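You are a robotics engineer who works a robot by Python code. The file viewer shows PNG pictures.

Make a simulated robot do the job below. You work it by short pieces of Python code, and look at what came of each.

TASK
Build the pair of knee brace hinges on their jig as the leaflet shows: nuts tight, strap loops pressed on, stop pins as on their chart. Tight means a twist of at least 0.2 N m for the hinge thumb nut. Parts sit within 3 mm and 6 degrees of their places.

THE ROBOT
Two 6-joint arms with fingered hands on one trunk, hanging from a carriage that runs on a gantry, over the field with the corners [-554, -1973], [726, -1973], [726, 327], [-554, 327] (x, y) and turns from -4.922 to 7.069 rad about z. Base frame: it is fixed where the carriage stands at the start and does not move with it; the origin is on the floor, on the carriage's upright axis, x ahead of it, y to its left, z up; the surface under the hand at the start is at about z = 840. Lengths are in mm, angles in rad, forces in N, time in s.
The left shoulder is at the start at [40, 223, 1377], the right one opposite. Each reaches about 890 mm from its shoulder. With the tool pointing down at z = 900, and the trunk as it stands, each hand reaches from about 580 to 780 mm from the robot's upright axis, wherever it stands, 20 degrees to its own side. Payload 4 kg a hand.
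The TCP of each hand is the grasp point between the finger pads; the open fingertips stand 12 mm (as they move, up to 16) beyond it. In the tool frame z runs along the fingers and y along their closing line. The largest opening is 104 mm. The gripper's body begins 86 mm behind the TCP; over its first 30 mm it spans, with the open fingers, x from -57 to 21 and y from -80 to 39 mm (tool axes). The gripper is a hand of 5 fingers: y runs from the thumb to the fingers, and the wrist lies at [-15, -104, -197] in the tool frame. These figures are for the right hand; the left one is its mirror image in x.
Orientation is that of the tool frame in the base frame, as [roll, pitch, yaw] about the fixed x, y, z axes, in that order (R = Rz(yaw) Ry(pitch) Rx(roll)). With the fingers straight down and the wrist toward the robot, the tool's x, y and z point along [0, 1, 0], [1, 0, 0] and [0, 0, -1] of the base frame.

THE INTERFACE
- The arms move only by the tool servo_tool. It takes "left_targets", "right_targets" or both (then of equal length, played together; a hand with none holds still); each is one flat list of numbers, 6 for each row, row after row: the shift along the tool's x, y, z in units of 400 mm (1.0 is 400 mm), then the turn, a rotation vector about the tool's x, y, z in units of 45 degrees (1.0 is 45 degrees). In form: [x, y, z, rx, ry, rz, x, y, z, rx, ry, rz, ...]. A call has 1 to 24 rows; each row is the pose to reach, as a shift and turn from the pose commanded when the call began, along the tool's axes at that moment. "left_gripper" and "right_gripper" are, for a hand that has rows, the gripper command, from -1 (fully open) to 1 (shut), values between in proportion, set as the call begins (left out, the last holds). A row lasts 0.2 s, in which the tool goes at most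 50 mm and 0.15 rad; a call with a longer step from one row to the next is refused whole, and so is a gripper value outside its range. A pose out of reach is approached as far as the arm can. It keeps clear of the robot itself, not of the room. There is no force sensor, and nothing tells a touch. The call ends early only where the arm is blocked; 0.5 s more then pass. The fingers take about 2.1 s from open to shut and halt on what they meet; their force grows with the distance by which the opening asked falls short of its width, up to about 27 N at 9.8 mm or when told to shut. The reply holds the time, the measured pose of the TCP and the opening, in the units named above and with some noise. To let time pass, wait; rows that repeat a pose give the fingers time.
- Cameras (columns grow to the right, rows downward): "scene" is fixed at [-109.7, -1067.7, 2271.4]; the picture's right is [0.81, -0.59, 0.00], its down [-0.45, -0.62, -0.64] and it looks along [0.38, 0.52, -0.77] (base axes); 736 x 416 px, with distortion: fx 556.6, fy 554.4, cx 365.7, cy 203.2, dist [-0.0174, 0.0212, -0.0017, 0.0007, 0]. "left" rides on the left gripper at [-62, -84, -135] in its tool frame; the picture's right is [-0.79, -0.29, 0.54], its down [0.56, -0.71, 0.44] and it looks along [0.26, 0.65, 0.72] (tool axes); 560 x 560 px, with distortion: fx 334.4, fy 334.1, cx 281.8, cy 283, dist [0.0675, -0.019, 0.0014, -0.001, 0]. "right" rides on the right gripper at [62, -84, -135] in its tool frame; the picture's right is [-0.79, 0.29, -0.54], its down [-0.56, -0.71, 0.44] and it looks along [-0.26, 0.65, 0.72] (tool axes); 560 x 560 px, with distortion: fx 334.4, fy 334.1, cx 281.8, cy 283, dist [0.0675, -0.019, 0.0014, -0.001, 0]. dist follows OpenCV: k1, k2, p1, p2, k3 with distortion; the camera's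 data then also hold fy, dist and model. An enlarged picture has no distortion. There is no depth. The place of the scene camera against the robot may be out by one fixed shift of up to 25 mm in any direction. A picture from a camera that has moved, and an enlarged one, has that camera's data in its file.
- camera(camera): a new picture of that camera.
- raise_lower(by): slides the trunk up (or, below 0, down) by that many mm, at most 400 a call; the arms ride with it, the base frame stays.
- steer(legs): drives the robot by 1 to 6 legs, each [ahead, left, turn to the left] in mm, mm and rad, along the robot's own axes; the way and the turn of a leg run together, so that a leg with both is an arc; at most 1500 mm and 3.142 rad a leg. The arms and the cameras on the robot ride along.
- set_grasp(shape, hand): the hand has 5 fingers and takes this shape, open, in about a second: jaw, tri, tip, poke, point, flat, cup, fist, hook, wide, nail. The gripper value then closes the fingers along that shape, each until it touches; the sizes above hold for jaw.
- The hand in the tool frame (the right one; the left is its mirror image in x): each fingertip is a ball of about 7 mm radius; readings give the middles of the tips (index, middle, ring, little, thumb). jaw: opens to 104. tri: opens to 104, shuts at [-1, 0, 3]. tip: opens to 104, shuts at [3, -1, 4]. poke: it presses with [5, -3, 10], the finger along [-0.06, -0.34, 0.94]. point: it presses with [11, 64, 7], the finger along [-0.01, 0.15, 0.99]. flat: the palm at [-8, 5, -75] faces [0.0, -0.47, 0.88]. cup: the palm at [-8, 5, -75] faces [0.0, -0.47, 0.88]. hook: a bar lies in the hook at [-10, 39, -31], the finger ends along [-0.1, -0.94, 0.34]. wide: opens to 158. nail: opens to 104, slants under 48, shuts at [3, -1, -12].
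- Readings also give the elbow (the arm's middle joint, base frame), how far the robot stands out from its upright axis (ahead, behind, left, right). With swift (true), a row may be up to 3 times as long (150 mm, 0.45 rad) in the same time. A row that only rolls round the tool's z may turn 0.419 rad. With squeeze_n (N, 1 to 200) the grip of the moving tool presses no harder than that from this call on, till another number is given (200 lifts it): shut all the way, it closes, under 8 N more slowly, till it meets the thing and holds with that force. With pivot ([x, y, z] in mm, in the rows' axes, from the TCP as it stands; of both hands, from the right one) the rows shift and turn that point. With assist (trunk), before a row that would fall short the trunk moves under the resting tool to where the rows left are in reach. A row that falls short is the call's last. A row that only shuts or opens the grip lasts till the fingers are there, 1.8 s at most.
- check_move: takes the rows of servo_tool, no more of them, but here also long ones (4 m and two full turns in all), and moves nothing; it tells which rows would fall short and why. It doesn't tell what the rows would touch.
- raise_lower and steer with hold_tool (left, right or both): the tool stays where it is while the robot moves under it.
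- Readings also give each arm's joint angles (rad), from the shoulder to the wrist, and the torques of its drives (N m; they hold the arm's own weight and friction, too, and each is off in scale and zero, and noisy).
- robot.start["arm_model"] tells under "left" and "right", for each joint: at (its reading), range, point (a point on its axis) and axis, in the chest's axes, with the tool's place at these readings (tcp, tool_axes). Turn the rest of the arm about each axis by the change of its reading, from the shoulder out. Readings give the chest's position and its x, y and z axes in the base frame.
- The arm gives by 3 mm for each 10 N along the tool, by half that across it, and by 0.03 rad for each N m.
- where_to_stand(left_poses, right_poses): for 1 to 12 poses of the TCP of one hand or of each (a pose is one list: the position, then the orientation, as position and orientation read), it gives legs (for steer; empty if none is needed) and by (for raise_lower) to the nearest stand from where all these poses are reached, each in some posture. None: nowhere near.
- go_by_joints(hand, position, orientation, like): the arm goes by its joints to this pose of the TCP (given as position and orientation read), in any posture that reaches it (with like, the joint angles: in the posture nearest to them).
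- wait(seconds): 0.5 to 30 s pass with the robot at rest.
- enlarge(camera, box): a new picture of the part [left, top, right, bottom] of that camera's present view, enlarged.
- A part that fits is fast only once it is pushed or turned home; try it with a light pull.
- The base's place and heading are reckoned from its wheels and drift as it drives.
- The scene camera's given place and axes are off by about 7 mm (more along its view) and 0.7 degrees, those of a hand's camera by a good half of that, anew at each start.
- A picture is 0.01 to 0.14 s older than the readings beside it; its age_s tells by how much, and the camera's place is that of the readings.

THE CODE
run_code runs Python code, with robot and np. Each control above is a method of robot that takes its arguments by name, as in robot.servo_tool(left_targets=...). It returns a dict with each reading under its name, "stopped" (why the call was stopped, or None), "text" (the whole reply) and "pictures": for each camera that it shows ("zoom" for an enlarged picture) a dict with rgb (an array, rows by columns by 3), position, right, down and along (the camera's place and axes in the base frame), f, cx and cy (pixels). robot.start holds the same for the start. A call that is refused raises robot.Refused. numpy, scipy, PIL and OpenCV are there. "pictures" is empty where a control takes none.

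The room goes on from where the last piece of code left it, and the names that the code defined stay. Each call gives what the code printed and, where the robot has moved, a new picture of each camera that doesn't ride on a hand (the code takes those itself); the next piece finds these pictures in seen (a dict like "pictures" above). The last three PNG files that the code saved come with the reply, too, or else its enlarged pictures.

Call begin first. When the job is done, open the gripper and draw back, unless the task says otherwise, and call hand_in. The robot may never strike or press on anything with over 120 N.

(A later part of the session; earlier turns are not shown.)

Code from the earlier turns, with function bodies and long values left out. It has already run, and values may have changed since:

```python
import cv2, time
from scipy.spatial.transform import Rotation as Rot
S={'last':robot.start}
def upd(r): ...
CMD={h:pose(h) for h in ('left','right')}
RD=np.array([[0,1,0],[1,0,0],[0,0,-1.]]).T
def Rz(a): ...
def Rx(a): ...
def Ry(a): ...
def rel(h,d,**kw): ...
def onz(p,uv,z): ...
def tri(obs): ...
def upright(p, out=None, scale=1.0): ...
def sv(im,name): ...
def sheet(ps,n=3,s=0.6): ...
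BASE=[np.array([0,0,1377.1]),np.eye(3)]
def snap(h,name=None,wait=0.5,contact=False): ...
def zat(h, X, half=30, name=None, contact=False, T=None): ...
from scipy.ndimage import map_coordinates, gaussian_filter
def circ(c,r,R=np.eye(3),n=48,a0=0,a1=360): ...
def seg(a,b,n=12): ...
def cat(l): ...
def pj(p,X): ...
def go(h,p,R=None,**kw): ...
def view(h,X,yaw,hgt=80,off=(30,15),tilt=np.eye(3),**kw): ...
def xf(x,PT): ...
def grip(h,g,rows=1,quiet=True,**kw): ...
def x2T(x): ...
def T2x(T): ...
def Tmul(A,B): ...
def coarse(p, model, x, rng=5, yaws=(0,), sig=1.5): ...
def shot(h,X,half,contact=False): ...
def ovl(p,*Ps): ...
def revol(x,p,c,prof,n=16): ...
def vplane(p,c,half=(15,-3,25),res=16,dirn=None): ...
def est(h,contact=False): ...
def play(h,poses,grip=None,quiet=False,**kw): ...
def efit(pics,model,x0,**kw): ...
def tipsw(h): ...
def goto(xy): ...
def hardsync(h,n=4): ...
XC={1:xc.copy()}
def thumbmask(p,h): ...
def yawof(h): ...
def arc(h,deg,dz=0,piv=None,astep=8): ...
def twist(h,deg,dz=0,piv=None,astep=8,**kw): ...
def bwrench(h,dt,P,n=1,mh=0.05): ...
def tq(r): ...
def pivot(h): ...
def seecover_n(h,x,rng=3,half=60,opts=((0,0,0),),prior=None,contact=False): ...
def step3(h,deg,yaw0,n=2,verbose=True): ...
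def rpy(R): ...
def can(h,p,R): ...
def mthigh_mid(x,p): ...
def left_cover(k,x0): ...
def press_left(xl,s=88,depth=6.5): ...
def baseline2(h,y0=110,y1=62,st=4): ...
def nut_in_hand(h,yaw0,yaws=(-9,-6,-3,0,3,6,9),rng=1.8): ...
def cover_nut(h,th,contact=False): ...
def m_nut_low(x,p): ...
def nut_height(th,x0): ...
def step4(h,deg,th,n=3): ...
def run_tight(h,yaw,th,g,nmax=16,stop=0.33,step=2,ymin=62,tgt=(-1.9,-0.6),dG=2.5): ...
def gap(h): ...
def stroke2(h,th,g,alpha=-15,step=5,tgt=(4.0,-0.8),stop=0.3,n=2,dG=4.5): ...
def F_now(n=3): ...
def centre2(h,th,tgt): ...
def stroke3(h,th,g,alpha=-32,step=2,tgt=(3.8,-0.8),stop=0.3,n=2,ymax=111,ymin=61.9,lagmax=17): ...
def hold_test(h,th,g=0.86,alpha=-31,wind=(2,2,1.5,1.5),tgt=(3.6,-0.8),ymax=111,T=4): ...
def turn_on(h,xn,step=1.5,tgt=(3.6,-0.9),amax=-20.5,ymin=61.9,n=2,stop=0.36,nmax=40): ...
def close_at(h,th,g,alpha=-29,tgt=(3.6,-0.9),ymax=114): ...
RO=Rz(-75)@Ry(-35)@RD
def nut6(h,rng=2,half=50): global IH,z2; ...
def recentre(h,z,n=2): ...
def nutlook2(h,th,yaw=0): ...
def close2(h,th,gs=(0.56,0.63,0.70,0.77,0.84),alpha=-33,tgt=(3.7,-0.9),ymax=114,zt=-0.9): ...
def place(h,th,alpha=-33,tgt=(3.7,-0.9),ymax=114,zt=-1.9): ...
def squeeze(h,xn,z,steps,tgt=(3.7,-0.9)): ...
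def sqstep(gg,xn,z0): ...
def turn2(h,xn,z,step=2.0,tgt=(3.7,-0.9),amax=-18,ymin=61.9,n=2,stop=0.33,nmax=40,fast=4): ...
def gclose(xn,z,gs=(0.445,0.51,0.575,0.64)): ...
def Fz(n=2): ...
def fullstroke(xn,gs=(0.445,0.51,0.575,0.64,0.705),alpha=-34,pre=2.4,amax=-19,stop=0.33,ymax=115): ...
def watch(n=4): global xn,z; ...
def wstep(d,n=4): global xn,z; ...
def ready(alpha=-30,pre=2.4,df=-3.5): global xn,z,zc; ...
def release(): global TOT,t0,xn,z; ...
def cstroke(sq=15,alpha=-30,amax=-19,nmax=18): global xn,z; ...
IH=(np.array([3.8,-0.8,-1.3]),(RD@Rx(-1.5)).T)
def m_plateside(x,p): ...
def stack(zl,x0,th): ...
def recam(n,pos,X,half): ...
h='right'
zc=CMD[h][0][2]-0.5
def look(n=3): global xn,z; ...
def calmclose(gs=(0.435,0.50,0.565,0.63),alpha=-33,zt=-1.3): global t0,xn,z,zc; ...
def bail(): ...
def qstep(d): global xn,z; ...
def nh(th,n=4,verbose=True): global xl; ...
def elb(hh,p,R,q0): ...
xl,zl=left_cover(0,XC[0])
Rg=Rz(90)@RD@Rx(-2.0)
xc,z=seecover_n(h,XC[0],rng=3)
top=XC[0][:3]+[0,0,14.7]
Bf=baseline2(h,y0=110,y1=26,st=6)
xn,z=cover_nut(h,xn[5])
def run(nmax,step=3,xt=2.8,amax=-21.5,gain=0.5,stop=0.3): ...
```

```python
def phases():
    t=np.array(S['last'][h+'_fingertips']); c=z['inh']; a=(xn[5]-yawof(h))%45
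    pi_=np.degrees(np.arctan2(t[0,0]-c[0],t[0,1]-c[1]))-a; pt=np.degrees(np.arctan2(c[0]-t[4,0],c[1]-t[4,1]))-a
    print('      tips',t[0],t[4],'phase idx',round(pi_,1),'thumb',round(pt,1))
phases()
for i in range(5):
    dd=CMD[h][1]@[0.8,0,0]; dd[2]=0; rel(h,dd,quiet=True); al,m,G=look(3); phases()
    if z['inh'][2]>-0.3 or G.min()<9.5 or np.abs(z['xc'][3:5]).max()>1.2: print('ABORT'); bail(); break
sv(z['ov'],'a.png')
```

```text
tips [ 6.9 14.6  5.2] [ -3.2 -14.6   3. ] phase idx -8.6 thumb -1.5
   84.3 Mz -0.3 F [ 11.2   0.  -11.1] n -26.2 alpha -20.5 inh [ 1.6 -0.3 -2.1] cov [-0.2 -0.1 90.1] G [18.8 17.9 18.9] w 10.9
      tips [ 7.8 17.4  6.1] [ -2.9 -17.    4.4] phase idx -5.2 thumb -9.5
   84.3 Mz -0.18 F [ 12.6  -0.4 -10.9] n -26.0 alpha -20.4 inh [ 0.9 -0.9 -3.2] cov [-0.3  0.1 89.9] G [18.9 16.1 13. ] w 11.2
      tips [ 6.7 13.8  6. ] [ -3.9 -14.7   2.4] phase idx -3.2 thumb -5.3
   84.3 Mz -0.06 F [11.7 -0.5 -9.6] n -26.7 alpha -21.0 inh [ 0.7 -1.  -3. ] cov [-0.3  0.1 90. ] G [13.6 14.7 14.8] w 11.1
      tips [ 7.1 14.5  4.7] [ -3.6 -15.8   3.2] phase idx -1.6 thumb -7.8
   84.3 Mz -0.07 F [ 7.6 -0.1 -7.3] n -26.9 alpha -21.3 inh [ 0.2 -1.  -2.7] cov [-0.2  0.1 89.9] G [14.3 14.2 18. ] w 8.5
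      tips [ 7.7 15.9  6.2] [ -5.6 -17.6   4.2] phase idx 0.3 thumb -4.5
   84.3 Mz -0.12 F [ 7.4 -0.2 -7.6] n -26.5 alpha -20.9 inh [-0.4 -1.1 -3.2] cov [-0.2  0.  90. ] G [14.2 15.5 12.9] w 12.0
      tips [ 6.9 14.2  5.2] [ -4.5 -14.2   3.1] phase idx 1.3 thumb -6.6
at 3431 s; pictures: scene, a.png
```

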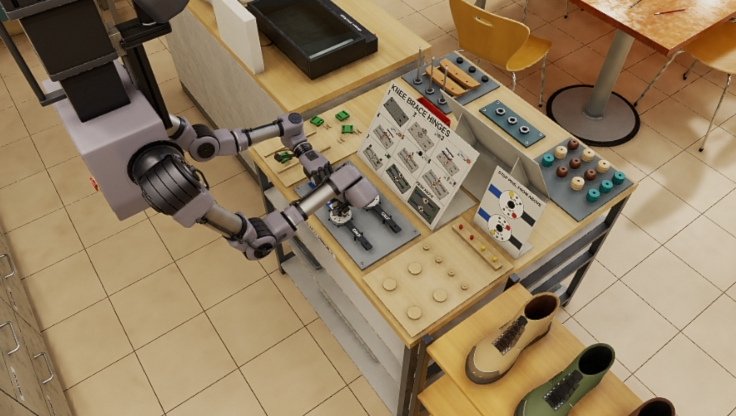

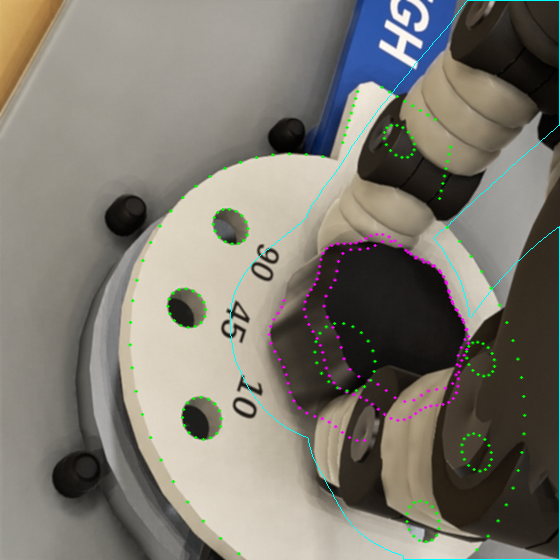

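```python
def sample(n):
    out=[]
    for i in range(n):
        r=upd(robot.wait(seconds=0.5)); W=bwrench(h,tq(r)-Bf(yawof(h)),pivot(h),1)[0]; out.append([gap(h)-15.5,W[5],W[0],W[2]])
    return np.array(out)
play(h,arc(h,-1.0,0,None,8.4),quiet=True)
A=sample(24); xn,z=cover_nut(h,xn[5])
print(A[np.argsort(A[:,0])].round(2)); print('n',xn[5]-z['xc'][5],z['xc'].round(1),z['inh'].round(1))
```

```text
[[ 10.9   -0.08   8.99  -7.95]
 [ 12.2   -0.14   8.98  -9.74]
 [ 12.4   -0.04   9.07  -9.21]
 [ 12.5   -0.06   6.7   -5.18]
 [ 12.6   -0.14   8.29  -8.93]
 [ 12.9   -0.22  10.44 -10.17]
 [ 13.2   -0.06   5.07  -4.81]
 [ 13.7   -0.08   6.31  -7.77]
 [ 13.7   -0.12   7.7   -6.78]
 [ 14.1   -0.09   9.34  -9.35]
 [ 14.1   -0.13   9.36 -10.9 ]
 [ 14.2   -0.09   9.1   -8.54]
 [ 14.3   -0.03   7.39  -7.67]
 [ 14.3   -0.1    8.9   -8.77]
 [ 14.7   -0.1    6.86  -8.4 ]
 [ 14.8   -0.14  11.99 -15.14]
 [ 15.    -0.11   7.14  -6.41]
 [ 15.2   -0.13  10.15 -10.76]
 [ 15.3   -0.11   6.39  -6.64]
 [ 15.4   -0.08   8.95 -10.21]
 [ 15.4   -0.11   8.62  -8.6 ]
 [ 15.5   -0.08  11.63 -12.98]
 [ 15.7   -0.15   7.49  -8.09]
 [ 15.7   -0.08   7.35  -6.17]]
n -26.944285045351847 [ 446.6 -124.1  871.7    0.2   -0.    90.4] [ 0.3 -0.9 -2.9]
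at 3450 s; pictures: scene, 6593_zoom.png
```

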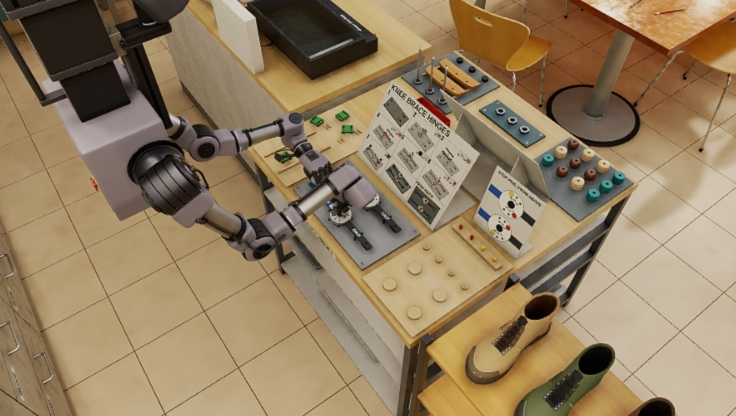

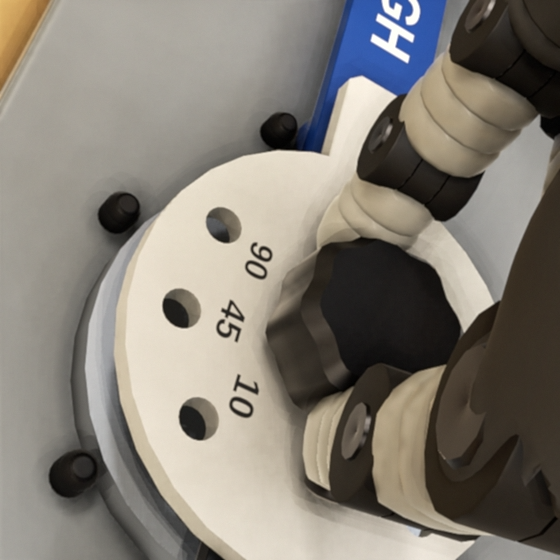

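```python
grip(h,0.25,squeeze_n=200); upd(robot.wait(seconds=0.5)); print(S['last']['right_fingertips'])
rel(h,[0,0,16],step=4,quiet=True); upd(robot.wait(seconds=0.5))
xc,z=seecover_n(h,XC[0],rng=4); XC[0]=np.r_[xc[:3],0,0,xc[5]]
xn,z=cover_nut(h,xn[5]); print('n',xn[5]-z['xc'][5],z['xc'].round(2),z['inh'].round(1),z['q'])
rel(h,[0,0,10],step=5,quiet=True)
sv(np.hstack([z['ov'],nh(xn[5],4)]),'a.png')
```

```text
[[8.3, 25.6, 4.4], [-10.0, -4.5, -47.6], [-26.1, -7.4, -56.5], [-42.3, -9.7, -61.8], [0.9, -28.1, 2.7]]
cover [ 445.37 -123.55  872.82    0.01   -0.1    90.29] q 0.97
n -26.485954661006716 [ 445.4  -123.59  872.87   -0.01   -0.04   90.28] [ 1.8 -1.1 11.8] (np.float64(1.0), np.float64(0.92))
top-cover, bottom, cover-plate, top-plate, n, q: [ 14.794   0.023  14.528  29.322 -27.406   0.946] sd [0.007 0.004 0.012 0.018 0.146 0.005]
at 3458 s; pictures: scene, a.png
```

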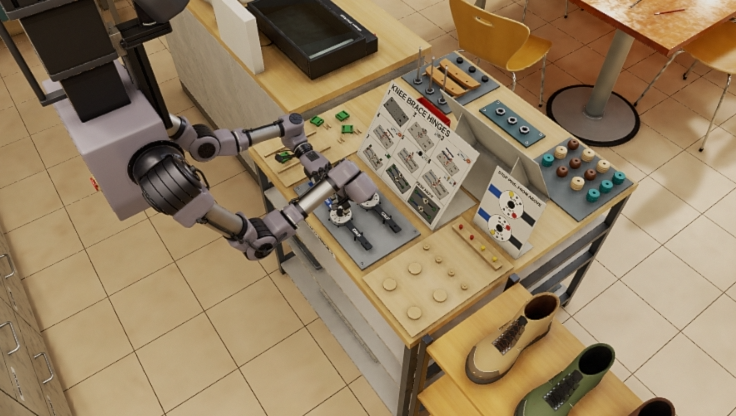

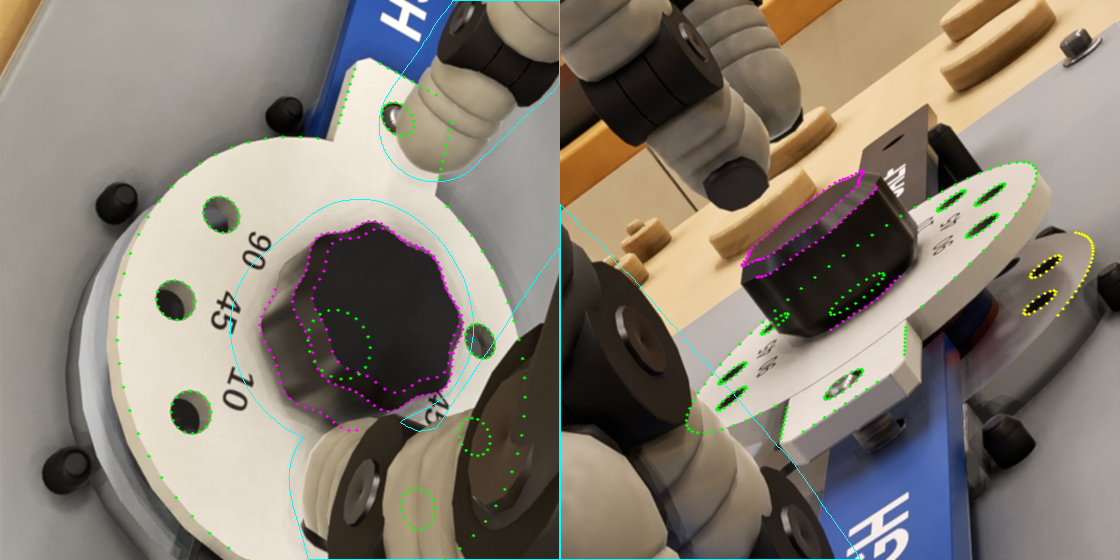

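```python
rel('left',[0,0,8],quiet=True,step=1.5); rel('left',[0,0,60],step=15,quiet=True)
twist(h,90-yawof(h)); rel(h,[0,0,50],step=15,quiet=True)
go('left',BASE[0]*[1,1,0]+[455,140,985],RO)
go(h,BASE[0]*[1,1,0]+[500,-320,965],Rz(30)@RD)
upd(robot.set_grasp(shape='tri',hand='right')); grip(h,0.5,squeeze_n=200)
goto([BASE[0][0],-140]); goto([135,-140]); hardsync(h,3)
view(h,[720,-458,875],0,hgt=110,off=(20,50))
p=snap(h); z=shot(h,[720,-458,870],110)
sv(np.hstack([upright(p,out=700),cv2.resize(z['rgb'],(700,700))]),'a.png')
```

```text
left t 3465.1 cmd [404.6 175.1 985. ] fk-cmd [1.3 0.3 0. ] [ 0.2  0.1 -0.1] w 0.0  
right t 3467.3 cmd [ 449.6 -284.9  965. ] fk-cmd [ 0.6 -0.6  0.6] [-0.1 -0.1 -0.1] w 39.3  
base [ -50.2 -139.5 1377.1] 0.14
base [ 134.2 -139.1 1377.1] 0.22
at 3479 s; pictures: scene, a.png
```

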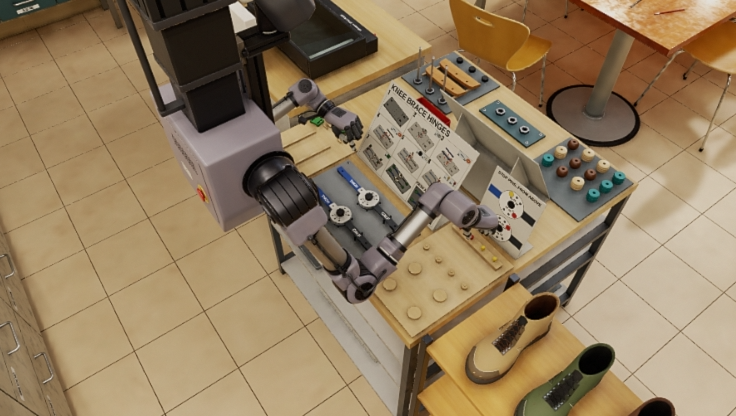

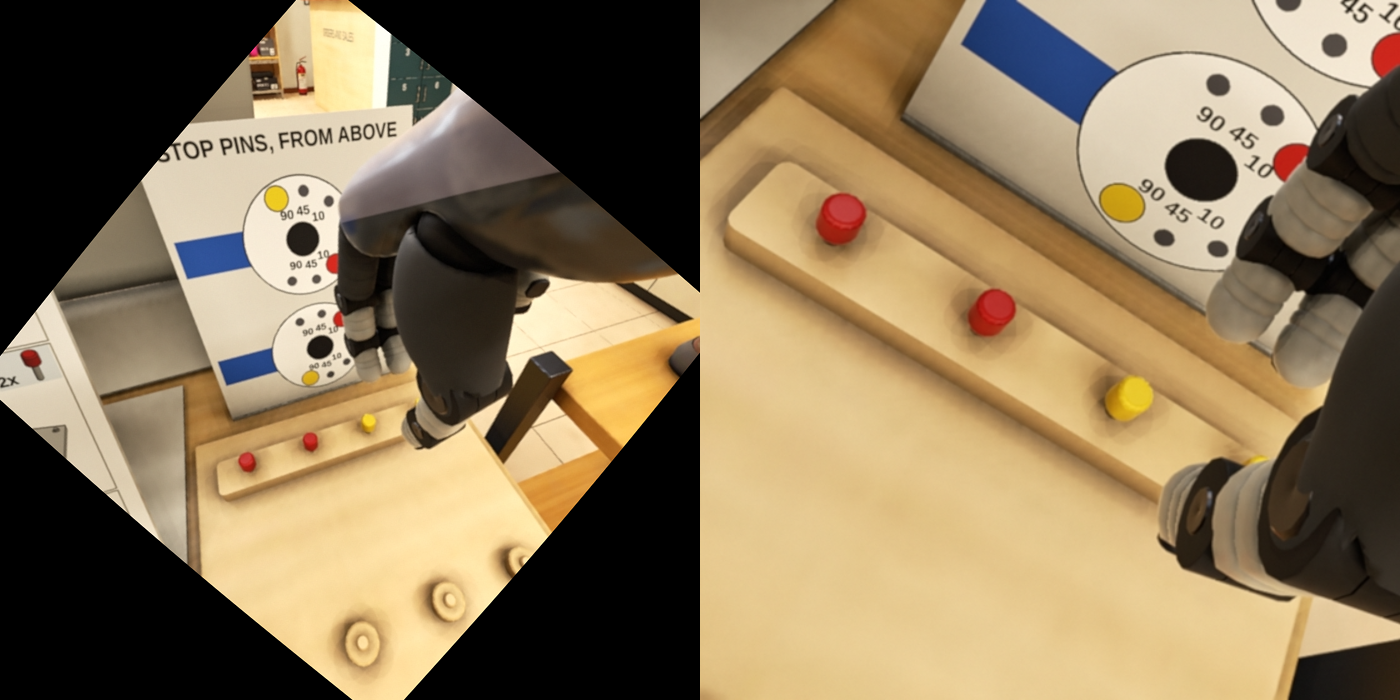

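```python
P0=[onz(z,(u*0.8,v*0.8),880) for u,v in [(144,208),(295,303),(434,391)]]; print(np.round(P0,1))
pics=[]
for yaw,tilt,hg,off in [(20,np.eye(3),50,(15,0)),(-35,np.eye(3),50,(15,0)),(30,Ry(-25),75,(10,10))]:
    view(h,P0[1],yaw,hgt=hg,off=off,tilt=tilt); pics.append(thumbmask(shot(h,P0[1]-[0,0,7],17),h))
sv(sheet(pics,3,1.0),'a.png')
```

```text
[[ 720.3 -387.2  880. ]
 [ 720.2 -436.5  880. ]
 [ 719.9 -486.4  880. ]]
at 3487 s; pictures: scene, a.png
```

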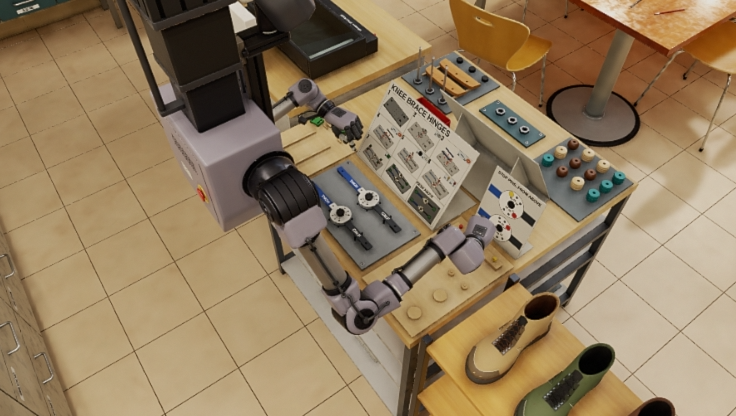

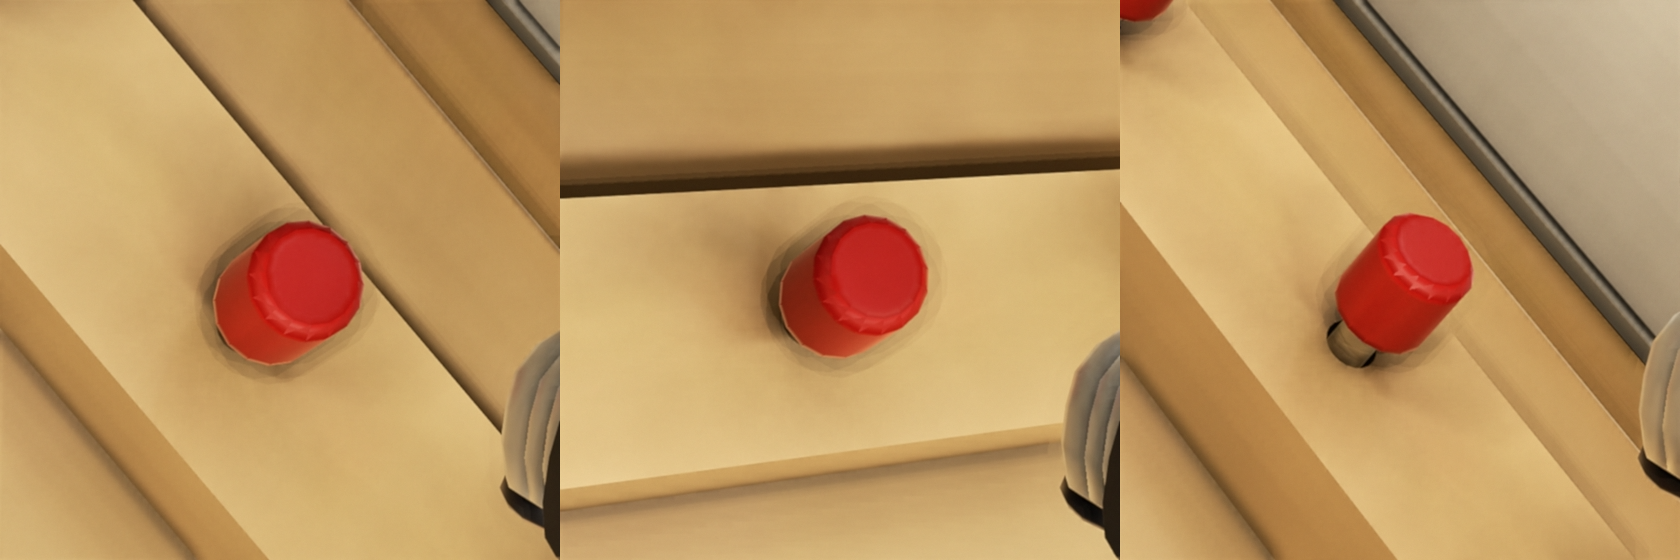

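```python
def m_stop_full(x,p):
    r,c,rt,hh=x[6:10]; C,R=x2T(x[:6]); o=R.T@(p['position']-C); ao=np.degrees(np.arctan2(o[1],o[0]))
    l=[circ([0,0,0],rt,n=20)]
    l.append(circ([0,0,-c],r,n=28))
    l.append(circ([0,0,-hh],r,n=20,a0=ao-80,a1=ao+80))
    for s in (-1,1):
        a=np.radians(ao+s*88.5); l.append(seg([r*np.cos(a),r*np.sin(a),-c-0.8],[r*np.cos(a),r*np.sin(a),-hh+0.8],10))
    return xf(x,cat(l))
x0=np.r_[P0[1],0,0,0,5.2,1.3,3.9,11]
tops=[(305,275),(313,268),(312,252)]
X,e=tri([(p_,uv) for p_,uv in zip(pics,tops)]); print(X,e); x0[:3]=X
x=efit(pics,m_stop_full,x0,free=[0,1,2,3,4,6,7,8,9],search=(1.5,1.0,0.6,0.4),thr=2.0)
for p_ in pics:
    xx=efit([p_],m_stop_full,x,free=[0,1,6,7,8,9],search=(0.8,0.5,0.3),thr=2.0); p_['ov']=ovl(p_,m_stop_full(xx,p_)[0])
sv(np.hstack([p_['ov'] for p_ in pics]),'a.png')
```

```text
[ 719.756 -437.243  879.158] [np.float64(0.2166512656288788), np.float64(0.11178372423029397), np.float64(0.1365507034252294)]
fit [ 719.64 -437.36  878.93   -0.09    1.36    0.      5.7    -0.01    5.64    9.97] n 264 good 0.77 med 0.099
fit [ 719.27 -437.61  878.93   -0.09    1.36    0.      5.92    0.01    5.95    8.29] n 88 good 0.94 med 0.058
fit [ 719.3  -436.98  878.93   -0.09    1.36    0.      5.89   -0.02    5.94    9.1 ] n 88 good 0.86 med 0.059
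fit [ 719.64 -437.25  878.93   -0.09    1.36    0.      5.81    0.01    5.65    9.89] n 88 good 0.91 med 0.06
at 3487 s; pictures: a.png
```

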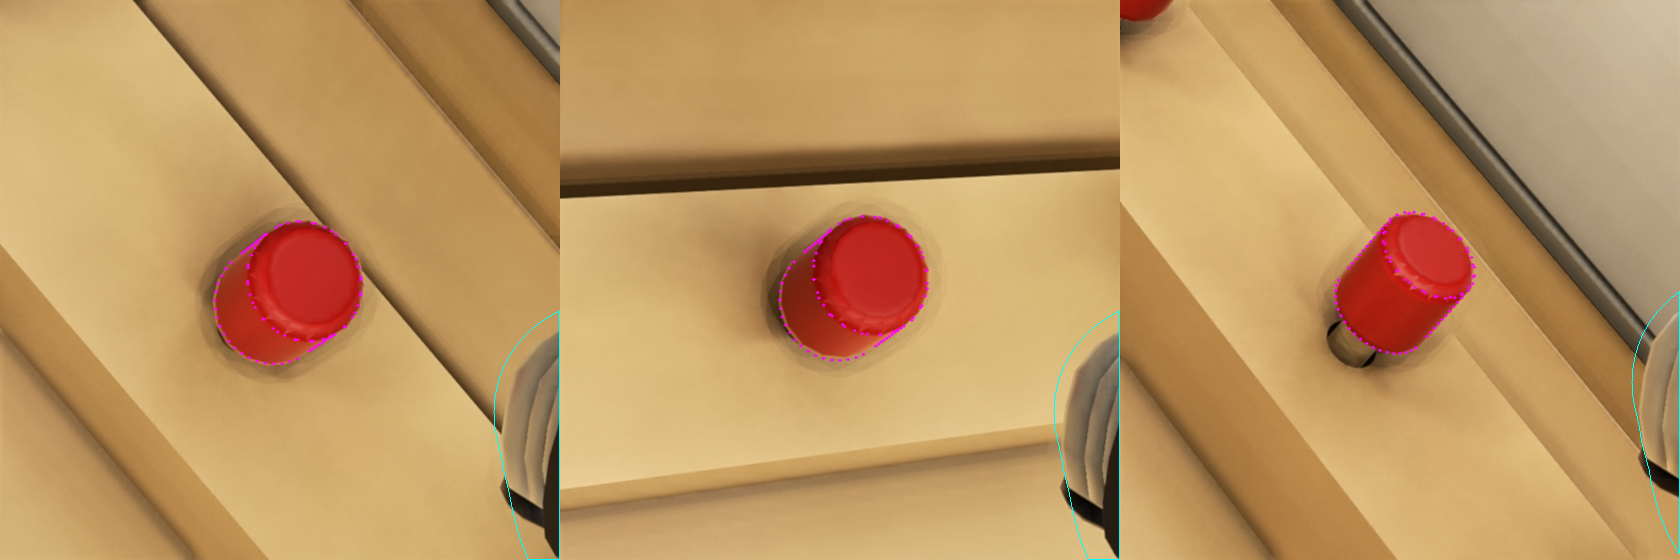

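```python
x0=np.r_[X[:2],879.6,0,0,0,5.9,1.3,4.5,11]
def m_sil(x,p):
    r,c,rt,hh=x[6:10]; C,R=x2T(x[:6]); o=R.T@(p['position']-C); ao=np.degrees(np.arctan2(o[1],o[0]))
    l=[circ([0,0,-c],r,n=28),circ([0,0,-hh],r,n=20,a0=ao-80,a1=ao+80)]
    for s in (-1,1):
        a=np.radians(ao+s*88.5); l.append(seg([r*np.cos(a),r*np.sin(a),-c-0.8],[r*np.cos(a),r*np.sin(a),-hh+0.8],10))
    return xf(x,cat(l))
x=efit(pics,m_sil,x0,free=[0,1,2,3,4,6,9],search=(0.8,0.5,0.3),thr=2.0)
R_=[]
for p_ in pics:
    xx=efit([p_],m_sil,x,free=[0,1,6,9],search=(0.5,0.3),thr=2.0)
    xx=efit([p_],m_stop_full,xx,free=[7,8],search=(0.3,0.2),thr=1.0); p_['ov']=ovl(p_,m_stop_full(xx,p_)[0])
sv(np.hstack([cv2.resize(p_['ov'][170:400,180:410],(560,560)) for p_ in pics]),'a.png')
print('rack hole',onz(pics[2],(231,343),861),onz(pics[2],(231,343),862.5))
```

```text
fit [ 719.35 -437.29  880.06   -0.48   -1.07    0.      5.78    1.3     4.5    10.95] n 204 good 0.8 med 0.074
fit [ 719.34 -437.61  880.06   -0.48   -1.07    0.      5.88    1.3     4.5    10.23] n 68 good 0.94 med 0.067
fit [ 719.34 -437.61  880.06   -0.48   -1.07    0.      5.88    1.3     4.73   10.23] n 88 good 0.89 med 0.067
fit [ 719.31 -437.07  880.06   -0.48   -1.07    0.      5.85    1.3     4.5    10.75] n 68 good 0.97 med 0.064
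fit [ 719.31 -437.07  880.06   -0.48   -1.07    0.      5.85    1.33    4.72   10.75] n 88 good 0.93 med 0.06
fit [ 719.43 -437.19  880.06   -0.48   -1.07    0.      5.82    1.3     4.5    11.  ] n 68 good 0.88 med 0.044
fit [ 719.43 -437.19  880.06   -0.48   -1.07    0.      5.82    1.32    4.42   11.  ] n 88 good 0.9 med 0.047
rack hole [ 721.12  -436.779  861.   ] [ 719.529 -437.201  862.5  ]
at 3487 s; pictures: a.png
```

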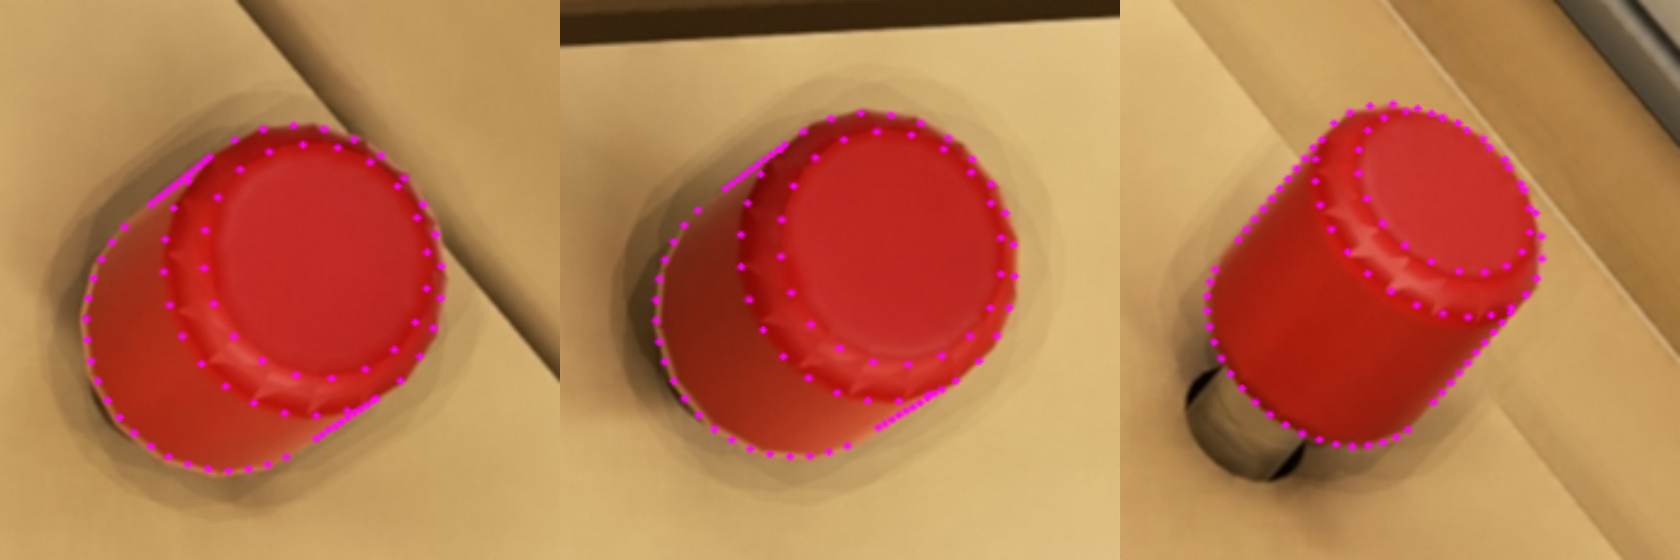

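```python
PT=np.array([5.85,1.3,4.6,10.9])
def m_stop(x,p): return m_stop_full(np.r_[x[:6],PT],p)
def seepin(h,x,rng=2,free=(0,1),half=17,prior=None,mask='thumb',verbose=True,model=None):
    model=model or m_stop
    z=shot(h,np.array(x[:3])-[0,0,7],half)
    if mask=='thumb': z=thumbmask(z,h)
    x1=efit([z],model,coarse(z,model,x,rng=rng) if rng else x,free=list(free),search=(0.8,0.5,0.3),thr=2.0,prior=prior,verbose=verbose)
    z['ov']=ovl(z,model(x1,z)[0]); z['x']=x1; return x1,z
PG=np.array([-1.5,-1.2,3.3])
def pin_pose(x,yaw,v=5.3):
    Rg=Rz(yaw)@RD@Rx(-2.0); return np.array(x[:3])-[0,0,v]-Rg@PG,Rg
def pin_approach(x,yaw=0):
    p,R=pin_pose(x,yaw); go(h,p+[0,0,35],R,quiet=True); upd(robot.wait(seconds=0.5))
    x,z1=seepin(h,x,rng=4)
    p,R=pin_pose(x,yaw); go(h,p+[0,0,15],R,step=10,quiet=True); upd(robot.wait(seconds=0.5))
    x,z2=seepin(h,x,rng=1.5,free=(0,1,2),prior=(3,3,0.4,1,1,1))
    p,R=pin_pose(x,yaw); go(h,p,R,step=5,quiet=True); upd(robot.wait(seconds=0.5))
    x,z3=seepin(h,x,rng=1.2); print((tipsw(h)-x[:3]).round(1),'inh',(z3['T'][1].T@(x[:3]-z3['T'][0])).round(1))
    sv(np.hstack([z1['ov'],z2['ov'],z3['ov']]),'a.png'); return x
grip(h,0.58,squeeze_n=200)
xp=pin_approach(np.r_[719.4,-437.3,880,0,0,0])
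```

```text
fit [ 720.21 -437.78  880.      0.      0.      0.  ] n 60 good 0.88 med 0.048
fit [ 719.44 -437.44  880.01    0.      0.      0.  ] n 53 good 0.91 med 0.073
fit [ 719.34 -437.18  880.01    0.      0.      0.  ] n 76 good 0.91 med 0.078
[[ 19.8   8.   -5.5]
 [ 18.5  -8.9  -4.1]
 [-16.7   0.5  -5.5]] inh [-1.2 -1.1 -2. ]
at 3493 s; pictures: scene, a.png
```

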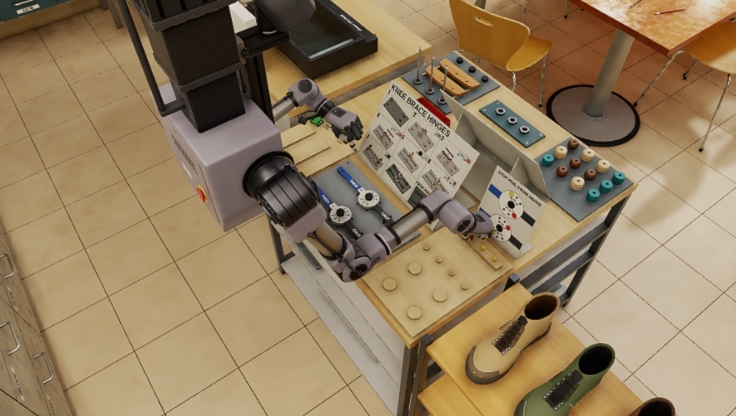

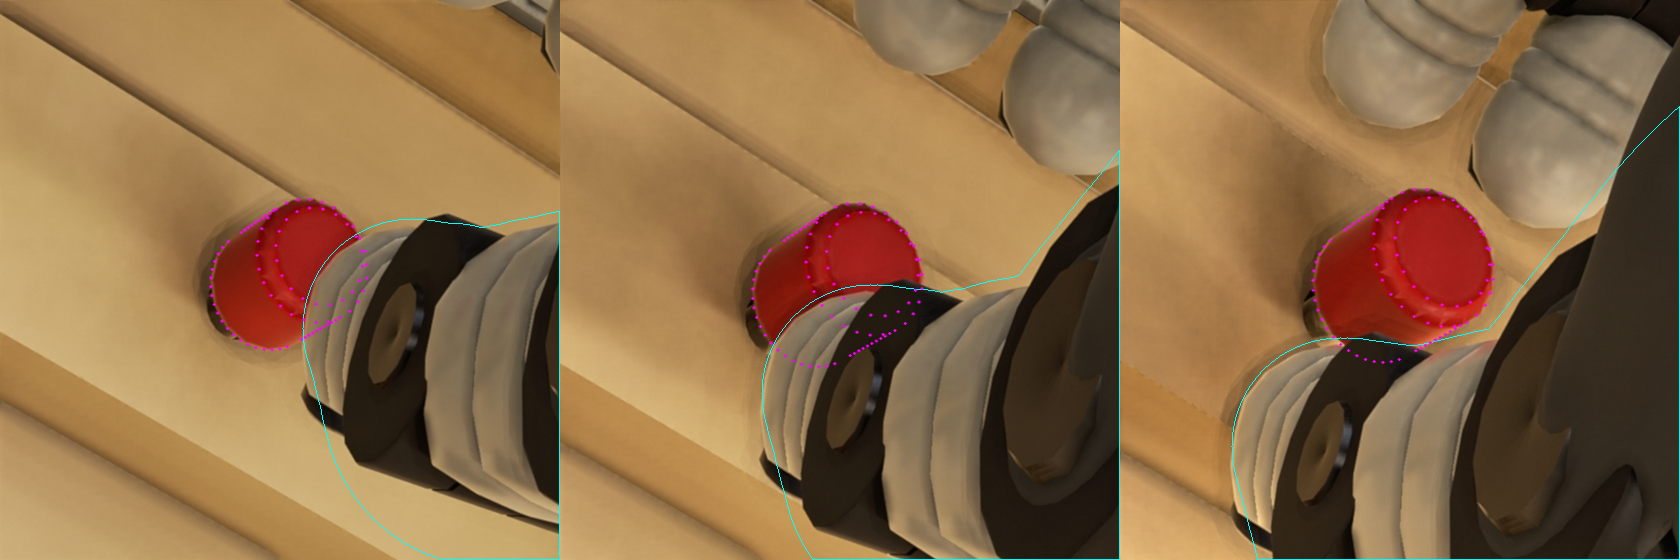

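```python
grip(h,0.72,squeeze_n=200); grip(h,1.0,squeeze_n=6,quiet=False)
a=zat(h,xp[:3]-[0,0,10],24)['rgb']
for i in range(3): r=upd(robot.wait(seconds=0.5)); print(gap(h),end=' ')
t=np.array(r['right_fingertips'])
if gap(h)>15:
    rel(h,[0,0,8],step=2,quiet=True); b=zat(h,xp[:3]-[0,0,4],24)['rgb']; print(S['last']['right_fingertips'])
    rel(h,[0,0,22],step=4); upd(robot.wait(seconds=0.5)); c=zat(h,xp[:3]+[0,0,16],24)['rgb']; print(S['last']['right_fingertips'])
    sv(np.hstack([a,b,c]),'a.png')
else: sv(a,'a.png')
```

```text
grip 1.0 w 4.2 [[6.0, 7.8, 4.0], [-9.9, 10.1, 3.8], [-27.8, -5.2, -64.3], [-43.1, -8.1, -69.2], [-0.3, -9.9, 2.0]]
18.8 18.8 18.8 [[6.0, 7.8, 4.0], [-9.9, 10.1, 3.8], [-27.8, -5.2, -64.3], [-42.9, -8.1, -70.5], [-0.3, -9.9, 2.0]]
right t 3502.0 cmd [ 720.5 -435.9  908.1] fk-cmd [ 0.6 -0.5  0.7] [0.1 0.1 0.2] w 4.2  
[[6.0, 7.8, 4.0], [-9.9, 10.1, 3.8], [-27.8, -5.2, -64.3], [-42.9, -8.1, -70.5], [-0.3, -9.9, 2.0]]
at 3502 s; pictures: scene, a.png
```

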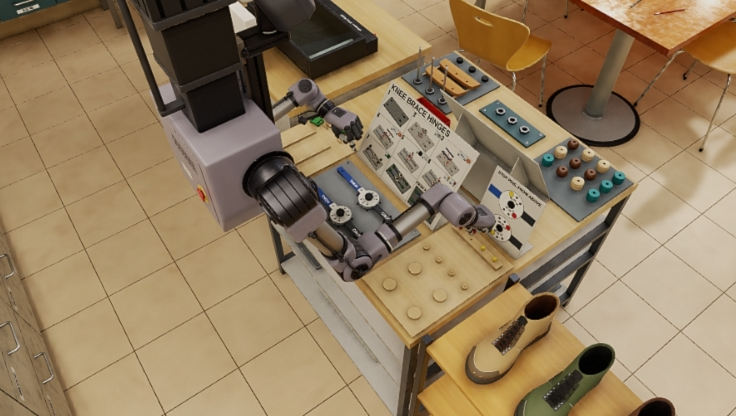

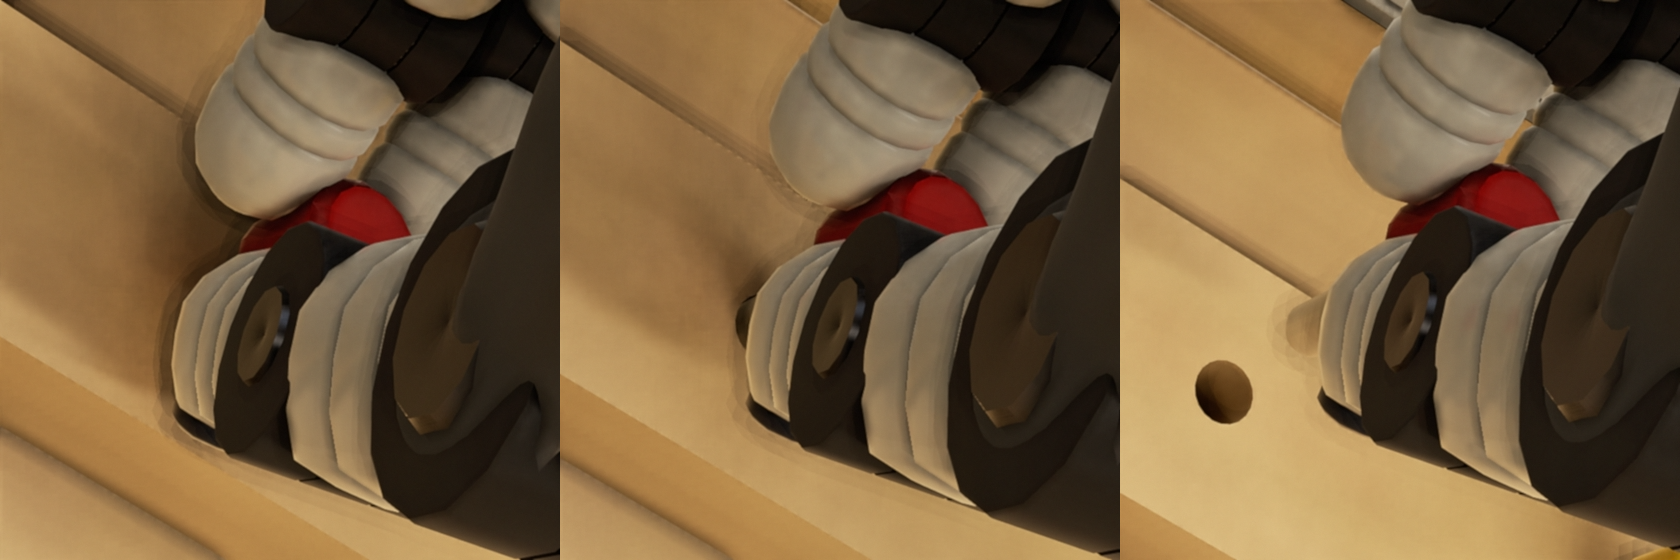

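```python
IH=(np.array([-1.5,0.0,-2.0]),(RD@Rx(-2)).T)
rel(h,[0,0,35],step=12,quiet=True); go(h,BASE[0]*[1,1,0]+[530,-340,943],step=20,quiet=True)
goto([8,BASE[0][1]]); goto([8,198]); hardsync(h,3)
go('left',BASE[0]*[1,1,0]+[520,0,945],RO); hardsync('left',2); k=1
xc,z=seecover_n(h,XC[1],rng=5); XC[1]=np.r_[xc[:3],0,0,xc[5]]
XL,zl=left_cover(1,XC[1]); print(gap(h))
ims=[]
for yw in (0,-65):
    twist(h,yw-yawof(h)); X=pivot(h); zz=zat('left',X-[0,0,18],30); ims.append(vplane(zz,X+(XL-XC[1])[:3],half=(17.5,-38,2)))
sv(np.hstack([cv2.resize(zl['ov'],(640,640))]+ims),'a.png')
```

```text
base [   9.6 -140.  1377.1] 0.22
base [   8.8  197.5 1377.1] 0.05
left t 3512.8 cmd [528.8 197.5 945. ] fk-cmd [ 0.1  0.5 -0.1] [ 0.2  0.1 -0.2] w 0.0  
cover [ 555.84 -123.81  872.88    0.01    0.19   88.28] q 0.99
fit [ 555.22 -122.13  873.44    0.05    0.31   88.1 ] n 172 good 0.98 med 0.051
19.8
at 3517 s; pictures: scene, a.png
```

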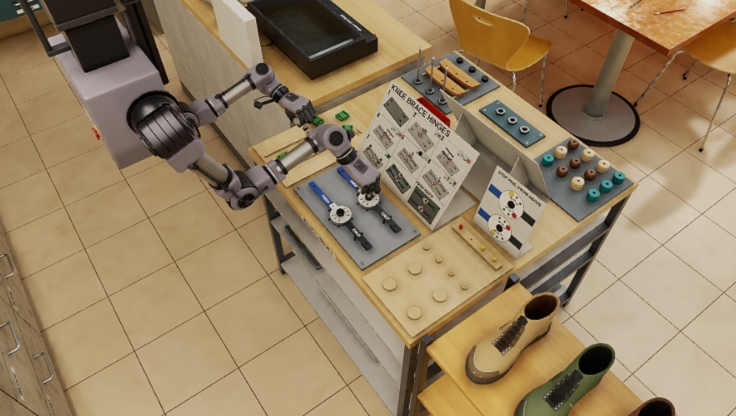

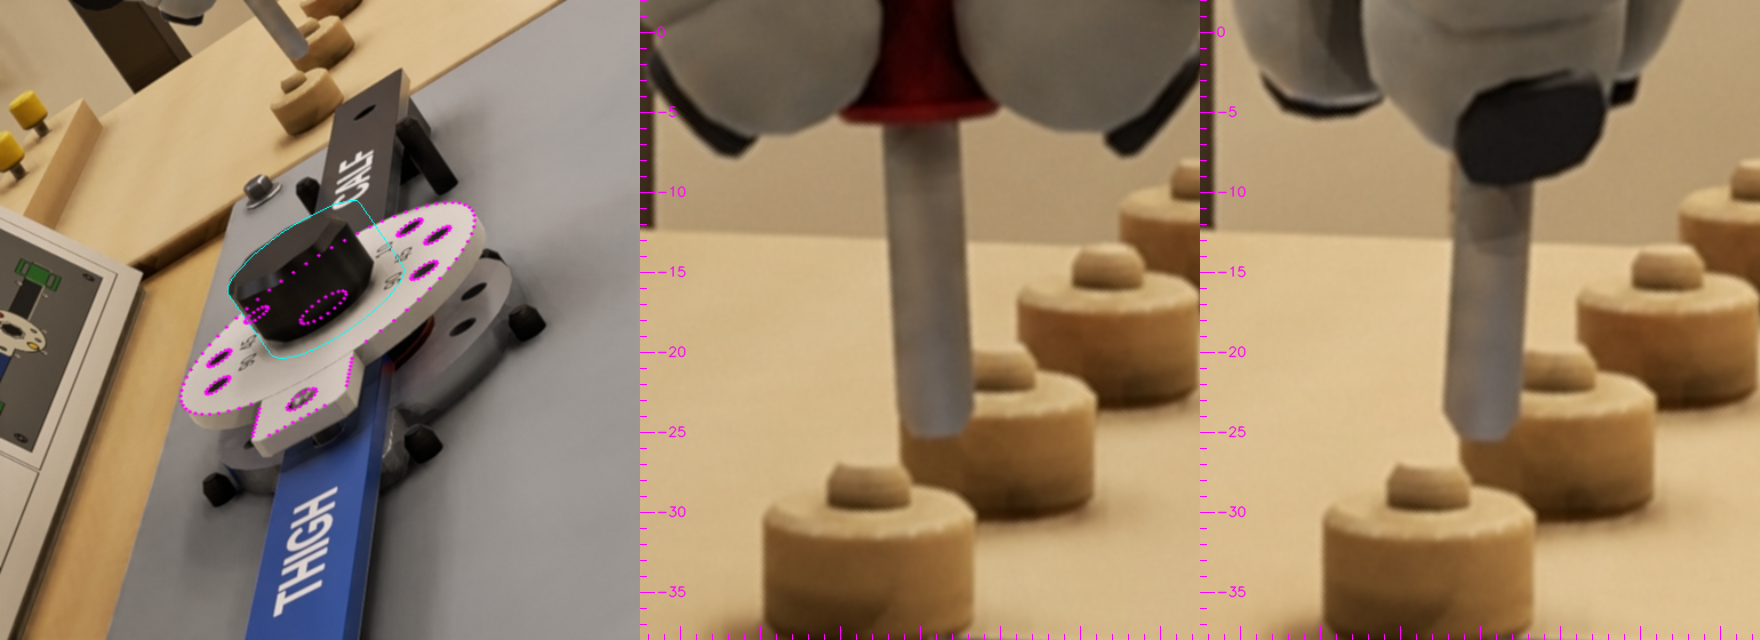

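```python
LS=30.8
def m_shaft(x,p,z0=-17.0):
    C,R=x2T(x[:6]); o=R.T@(p['position']-C); ao=np.arctan2(o[1],o[0]); r=2.45; l=[]
    for s in (-1,1):
        a=ao+s*np.pi/2; u=np.array([np.cos(a),np.sin(a),0]); l.append(seg(u*r+[0,0,z0],u*r+[0,0,-LS+1.8],14))
    P,Tn=revol(np.zeros(6),dict(position=o),[0,0,0],[(-LS+6,r),(-LS+1.5,r),(-LS,1.6)],n=32)
    m=P[:,2]<-LS+3; l.append((P[m],Tn[m]))
    return xf(x[:6],cat(l))
def pin_now(h): return T2x(Tmul(est(h),IH))
def left_shaft(dl):
    T=est(h); x=T2x(Tmul(T,IH)); x[:3]+=dl; zz=zat('left',x[:3]-[0,0,22],22)
    x1=coarse2(zz,m_shaft,x,4)
    x1=efit([zz],m_shaft,x1,search=(1.2,0.8,0.5,0.3),thr=2.0,prior=[3,3,3,6,6,0.1],free=[0,1,2,3,4],verbose=False); q=S['q']
    zz['ov']=ovl(zz,m_shaft(x1,zz)[0]); zz['x']=x1; zz['TR']=T; zz['q']=q; return zz
def coarse2(p,model,x,rng,sig=1.5):
    # best shift across the line of sight
    g=gaussian_filter(p['rgb'].astype(np.float32),(sig,sig,0)); gy,gx=np.gradient(g,axis=(0,1)); H,W=g.shape[:2]
    P,Tn=model(x,p); uv=pj(p,P); t=pj(p,P+0.1*Tn)-uv; t/=np.linalg.norm(t,axis=1)[:,None]+1e-9; nr=np.c_[t[:,1],-t[:,0]]
    dep=np.mean((P-p['position'])@p['along']); s=p['f']/dep; w=int(rng*s); ks=np.arange(-w,w+1,max(1,w//30)); DU,DV=np.meshgrid(ks,ks)
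    U=np.clip(np.round(uv[:,0,None,None]+DU).astype(int),0,W-1); V=np.clip(np.round(uv[:,1,None,None]+DV).astype(int),0,H-1)
    val=np.linalg.norm(gx[V,U]*nr[:,0,None,None,None]+gy[V,U]*nr[:,1,None,None,None],axis=-1)
    if 'mask' in p: val=val*(p['mask'][V,U]>0)
    sc=np.sqrt(np.minimum(val,15)).mean(0); j=np.unravel_index(sc.argmax(),sc.shape)
    xx=np.array(x,float); xx[:3]+=(DU[j]*p['right']+DV[j]*p['down'])/s; return xx
def pin_lean(yaws):
    global IH
    A=[];B=[];A2=[];B2=[];ims=[]; dl=(XL-XC[k])[:3]
    for yw in yaws:
        twist(h,yw-yawof(h),astep=8.4); zz=left_shaft(dl); c,R=x2T(zz['x']); T=zz['TR']; ims.append(zz['ov'])
        d=c-zz['position']; d/=np.linalg.norm(d); rt=np.cross(d,[0,0,1.]); rt/=np.linalg.norm(rt); up=np.cross(rt,d)
        ax=-R[:,2]; n=np.cross(d,ax); n/=np.linalg.norm(n); A.append(T[1].T@n)
        tip=c+ax*LS-dl; A2+=[T[1].T@rt,T[1].T@up]; B2+=[rt@(tip-T[0]),up@(tip-T[0])]
        print(yw,'q',round(zz['q'],2),'lean',round(np.degrees(ax@rt),2))
    A=np.array(A); ab=np.linalg.lstsq(A[:,:2],-A[:,2],rcond=None)[0]; ax=np.r_[ab,1]; ax/=np.linalg.norm(ax)
    tip=np.linalg.lstsq(np.array(A2),np.array(B2),rcond=None)[0]
    print('axis in tool',np.degrees(ab).round(2),'res',np.degrees(A@ax).round(2),'tip',tip.round(2),'res',(np.array(A2)@tip-B2).round(2))
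    Rr=Rot.align_vectors([-ax],[IH[1][:,2]])[0].as_matrix()@IH[1]; IH=(tip-ax*LS,Rr); print('top in tool',IH[0].round(2)); return ims
ims=pin_lean([25,-20,-65,-110]); sv(sheet(ims,4,0.75),'a.png')
```

```text
25 q 0.98 lean 2.19
-20 q 1.0 lean -0.41
-65 q 0.91 lean -2.61
-110 q 1.0 lean -2.82
axis in tool [ 2.91 -3.26] res [ 0.26 -0.08 -0.15  0.29] tip [-2.59 -0.62 29.45] res [-0.54 -0.07  0.09 -0.15  0.45  0.56 -0.72 -0.33]
top in tool [-4.15  1.13 -1.26]
at 3527 s; pictures: scene, a.png
```

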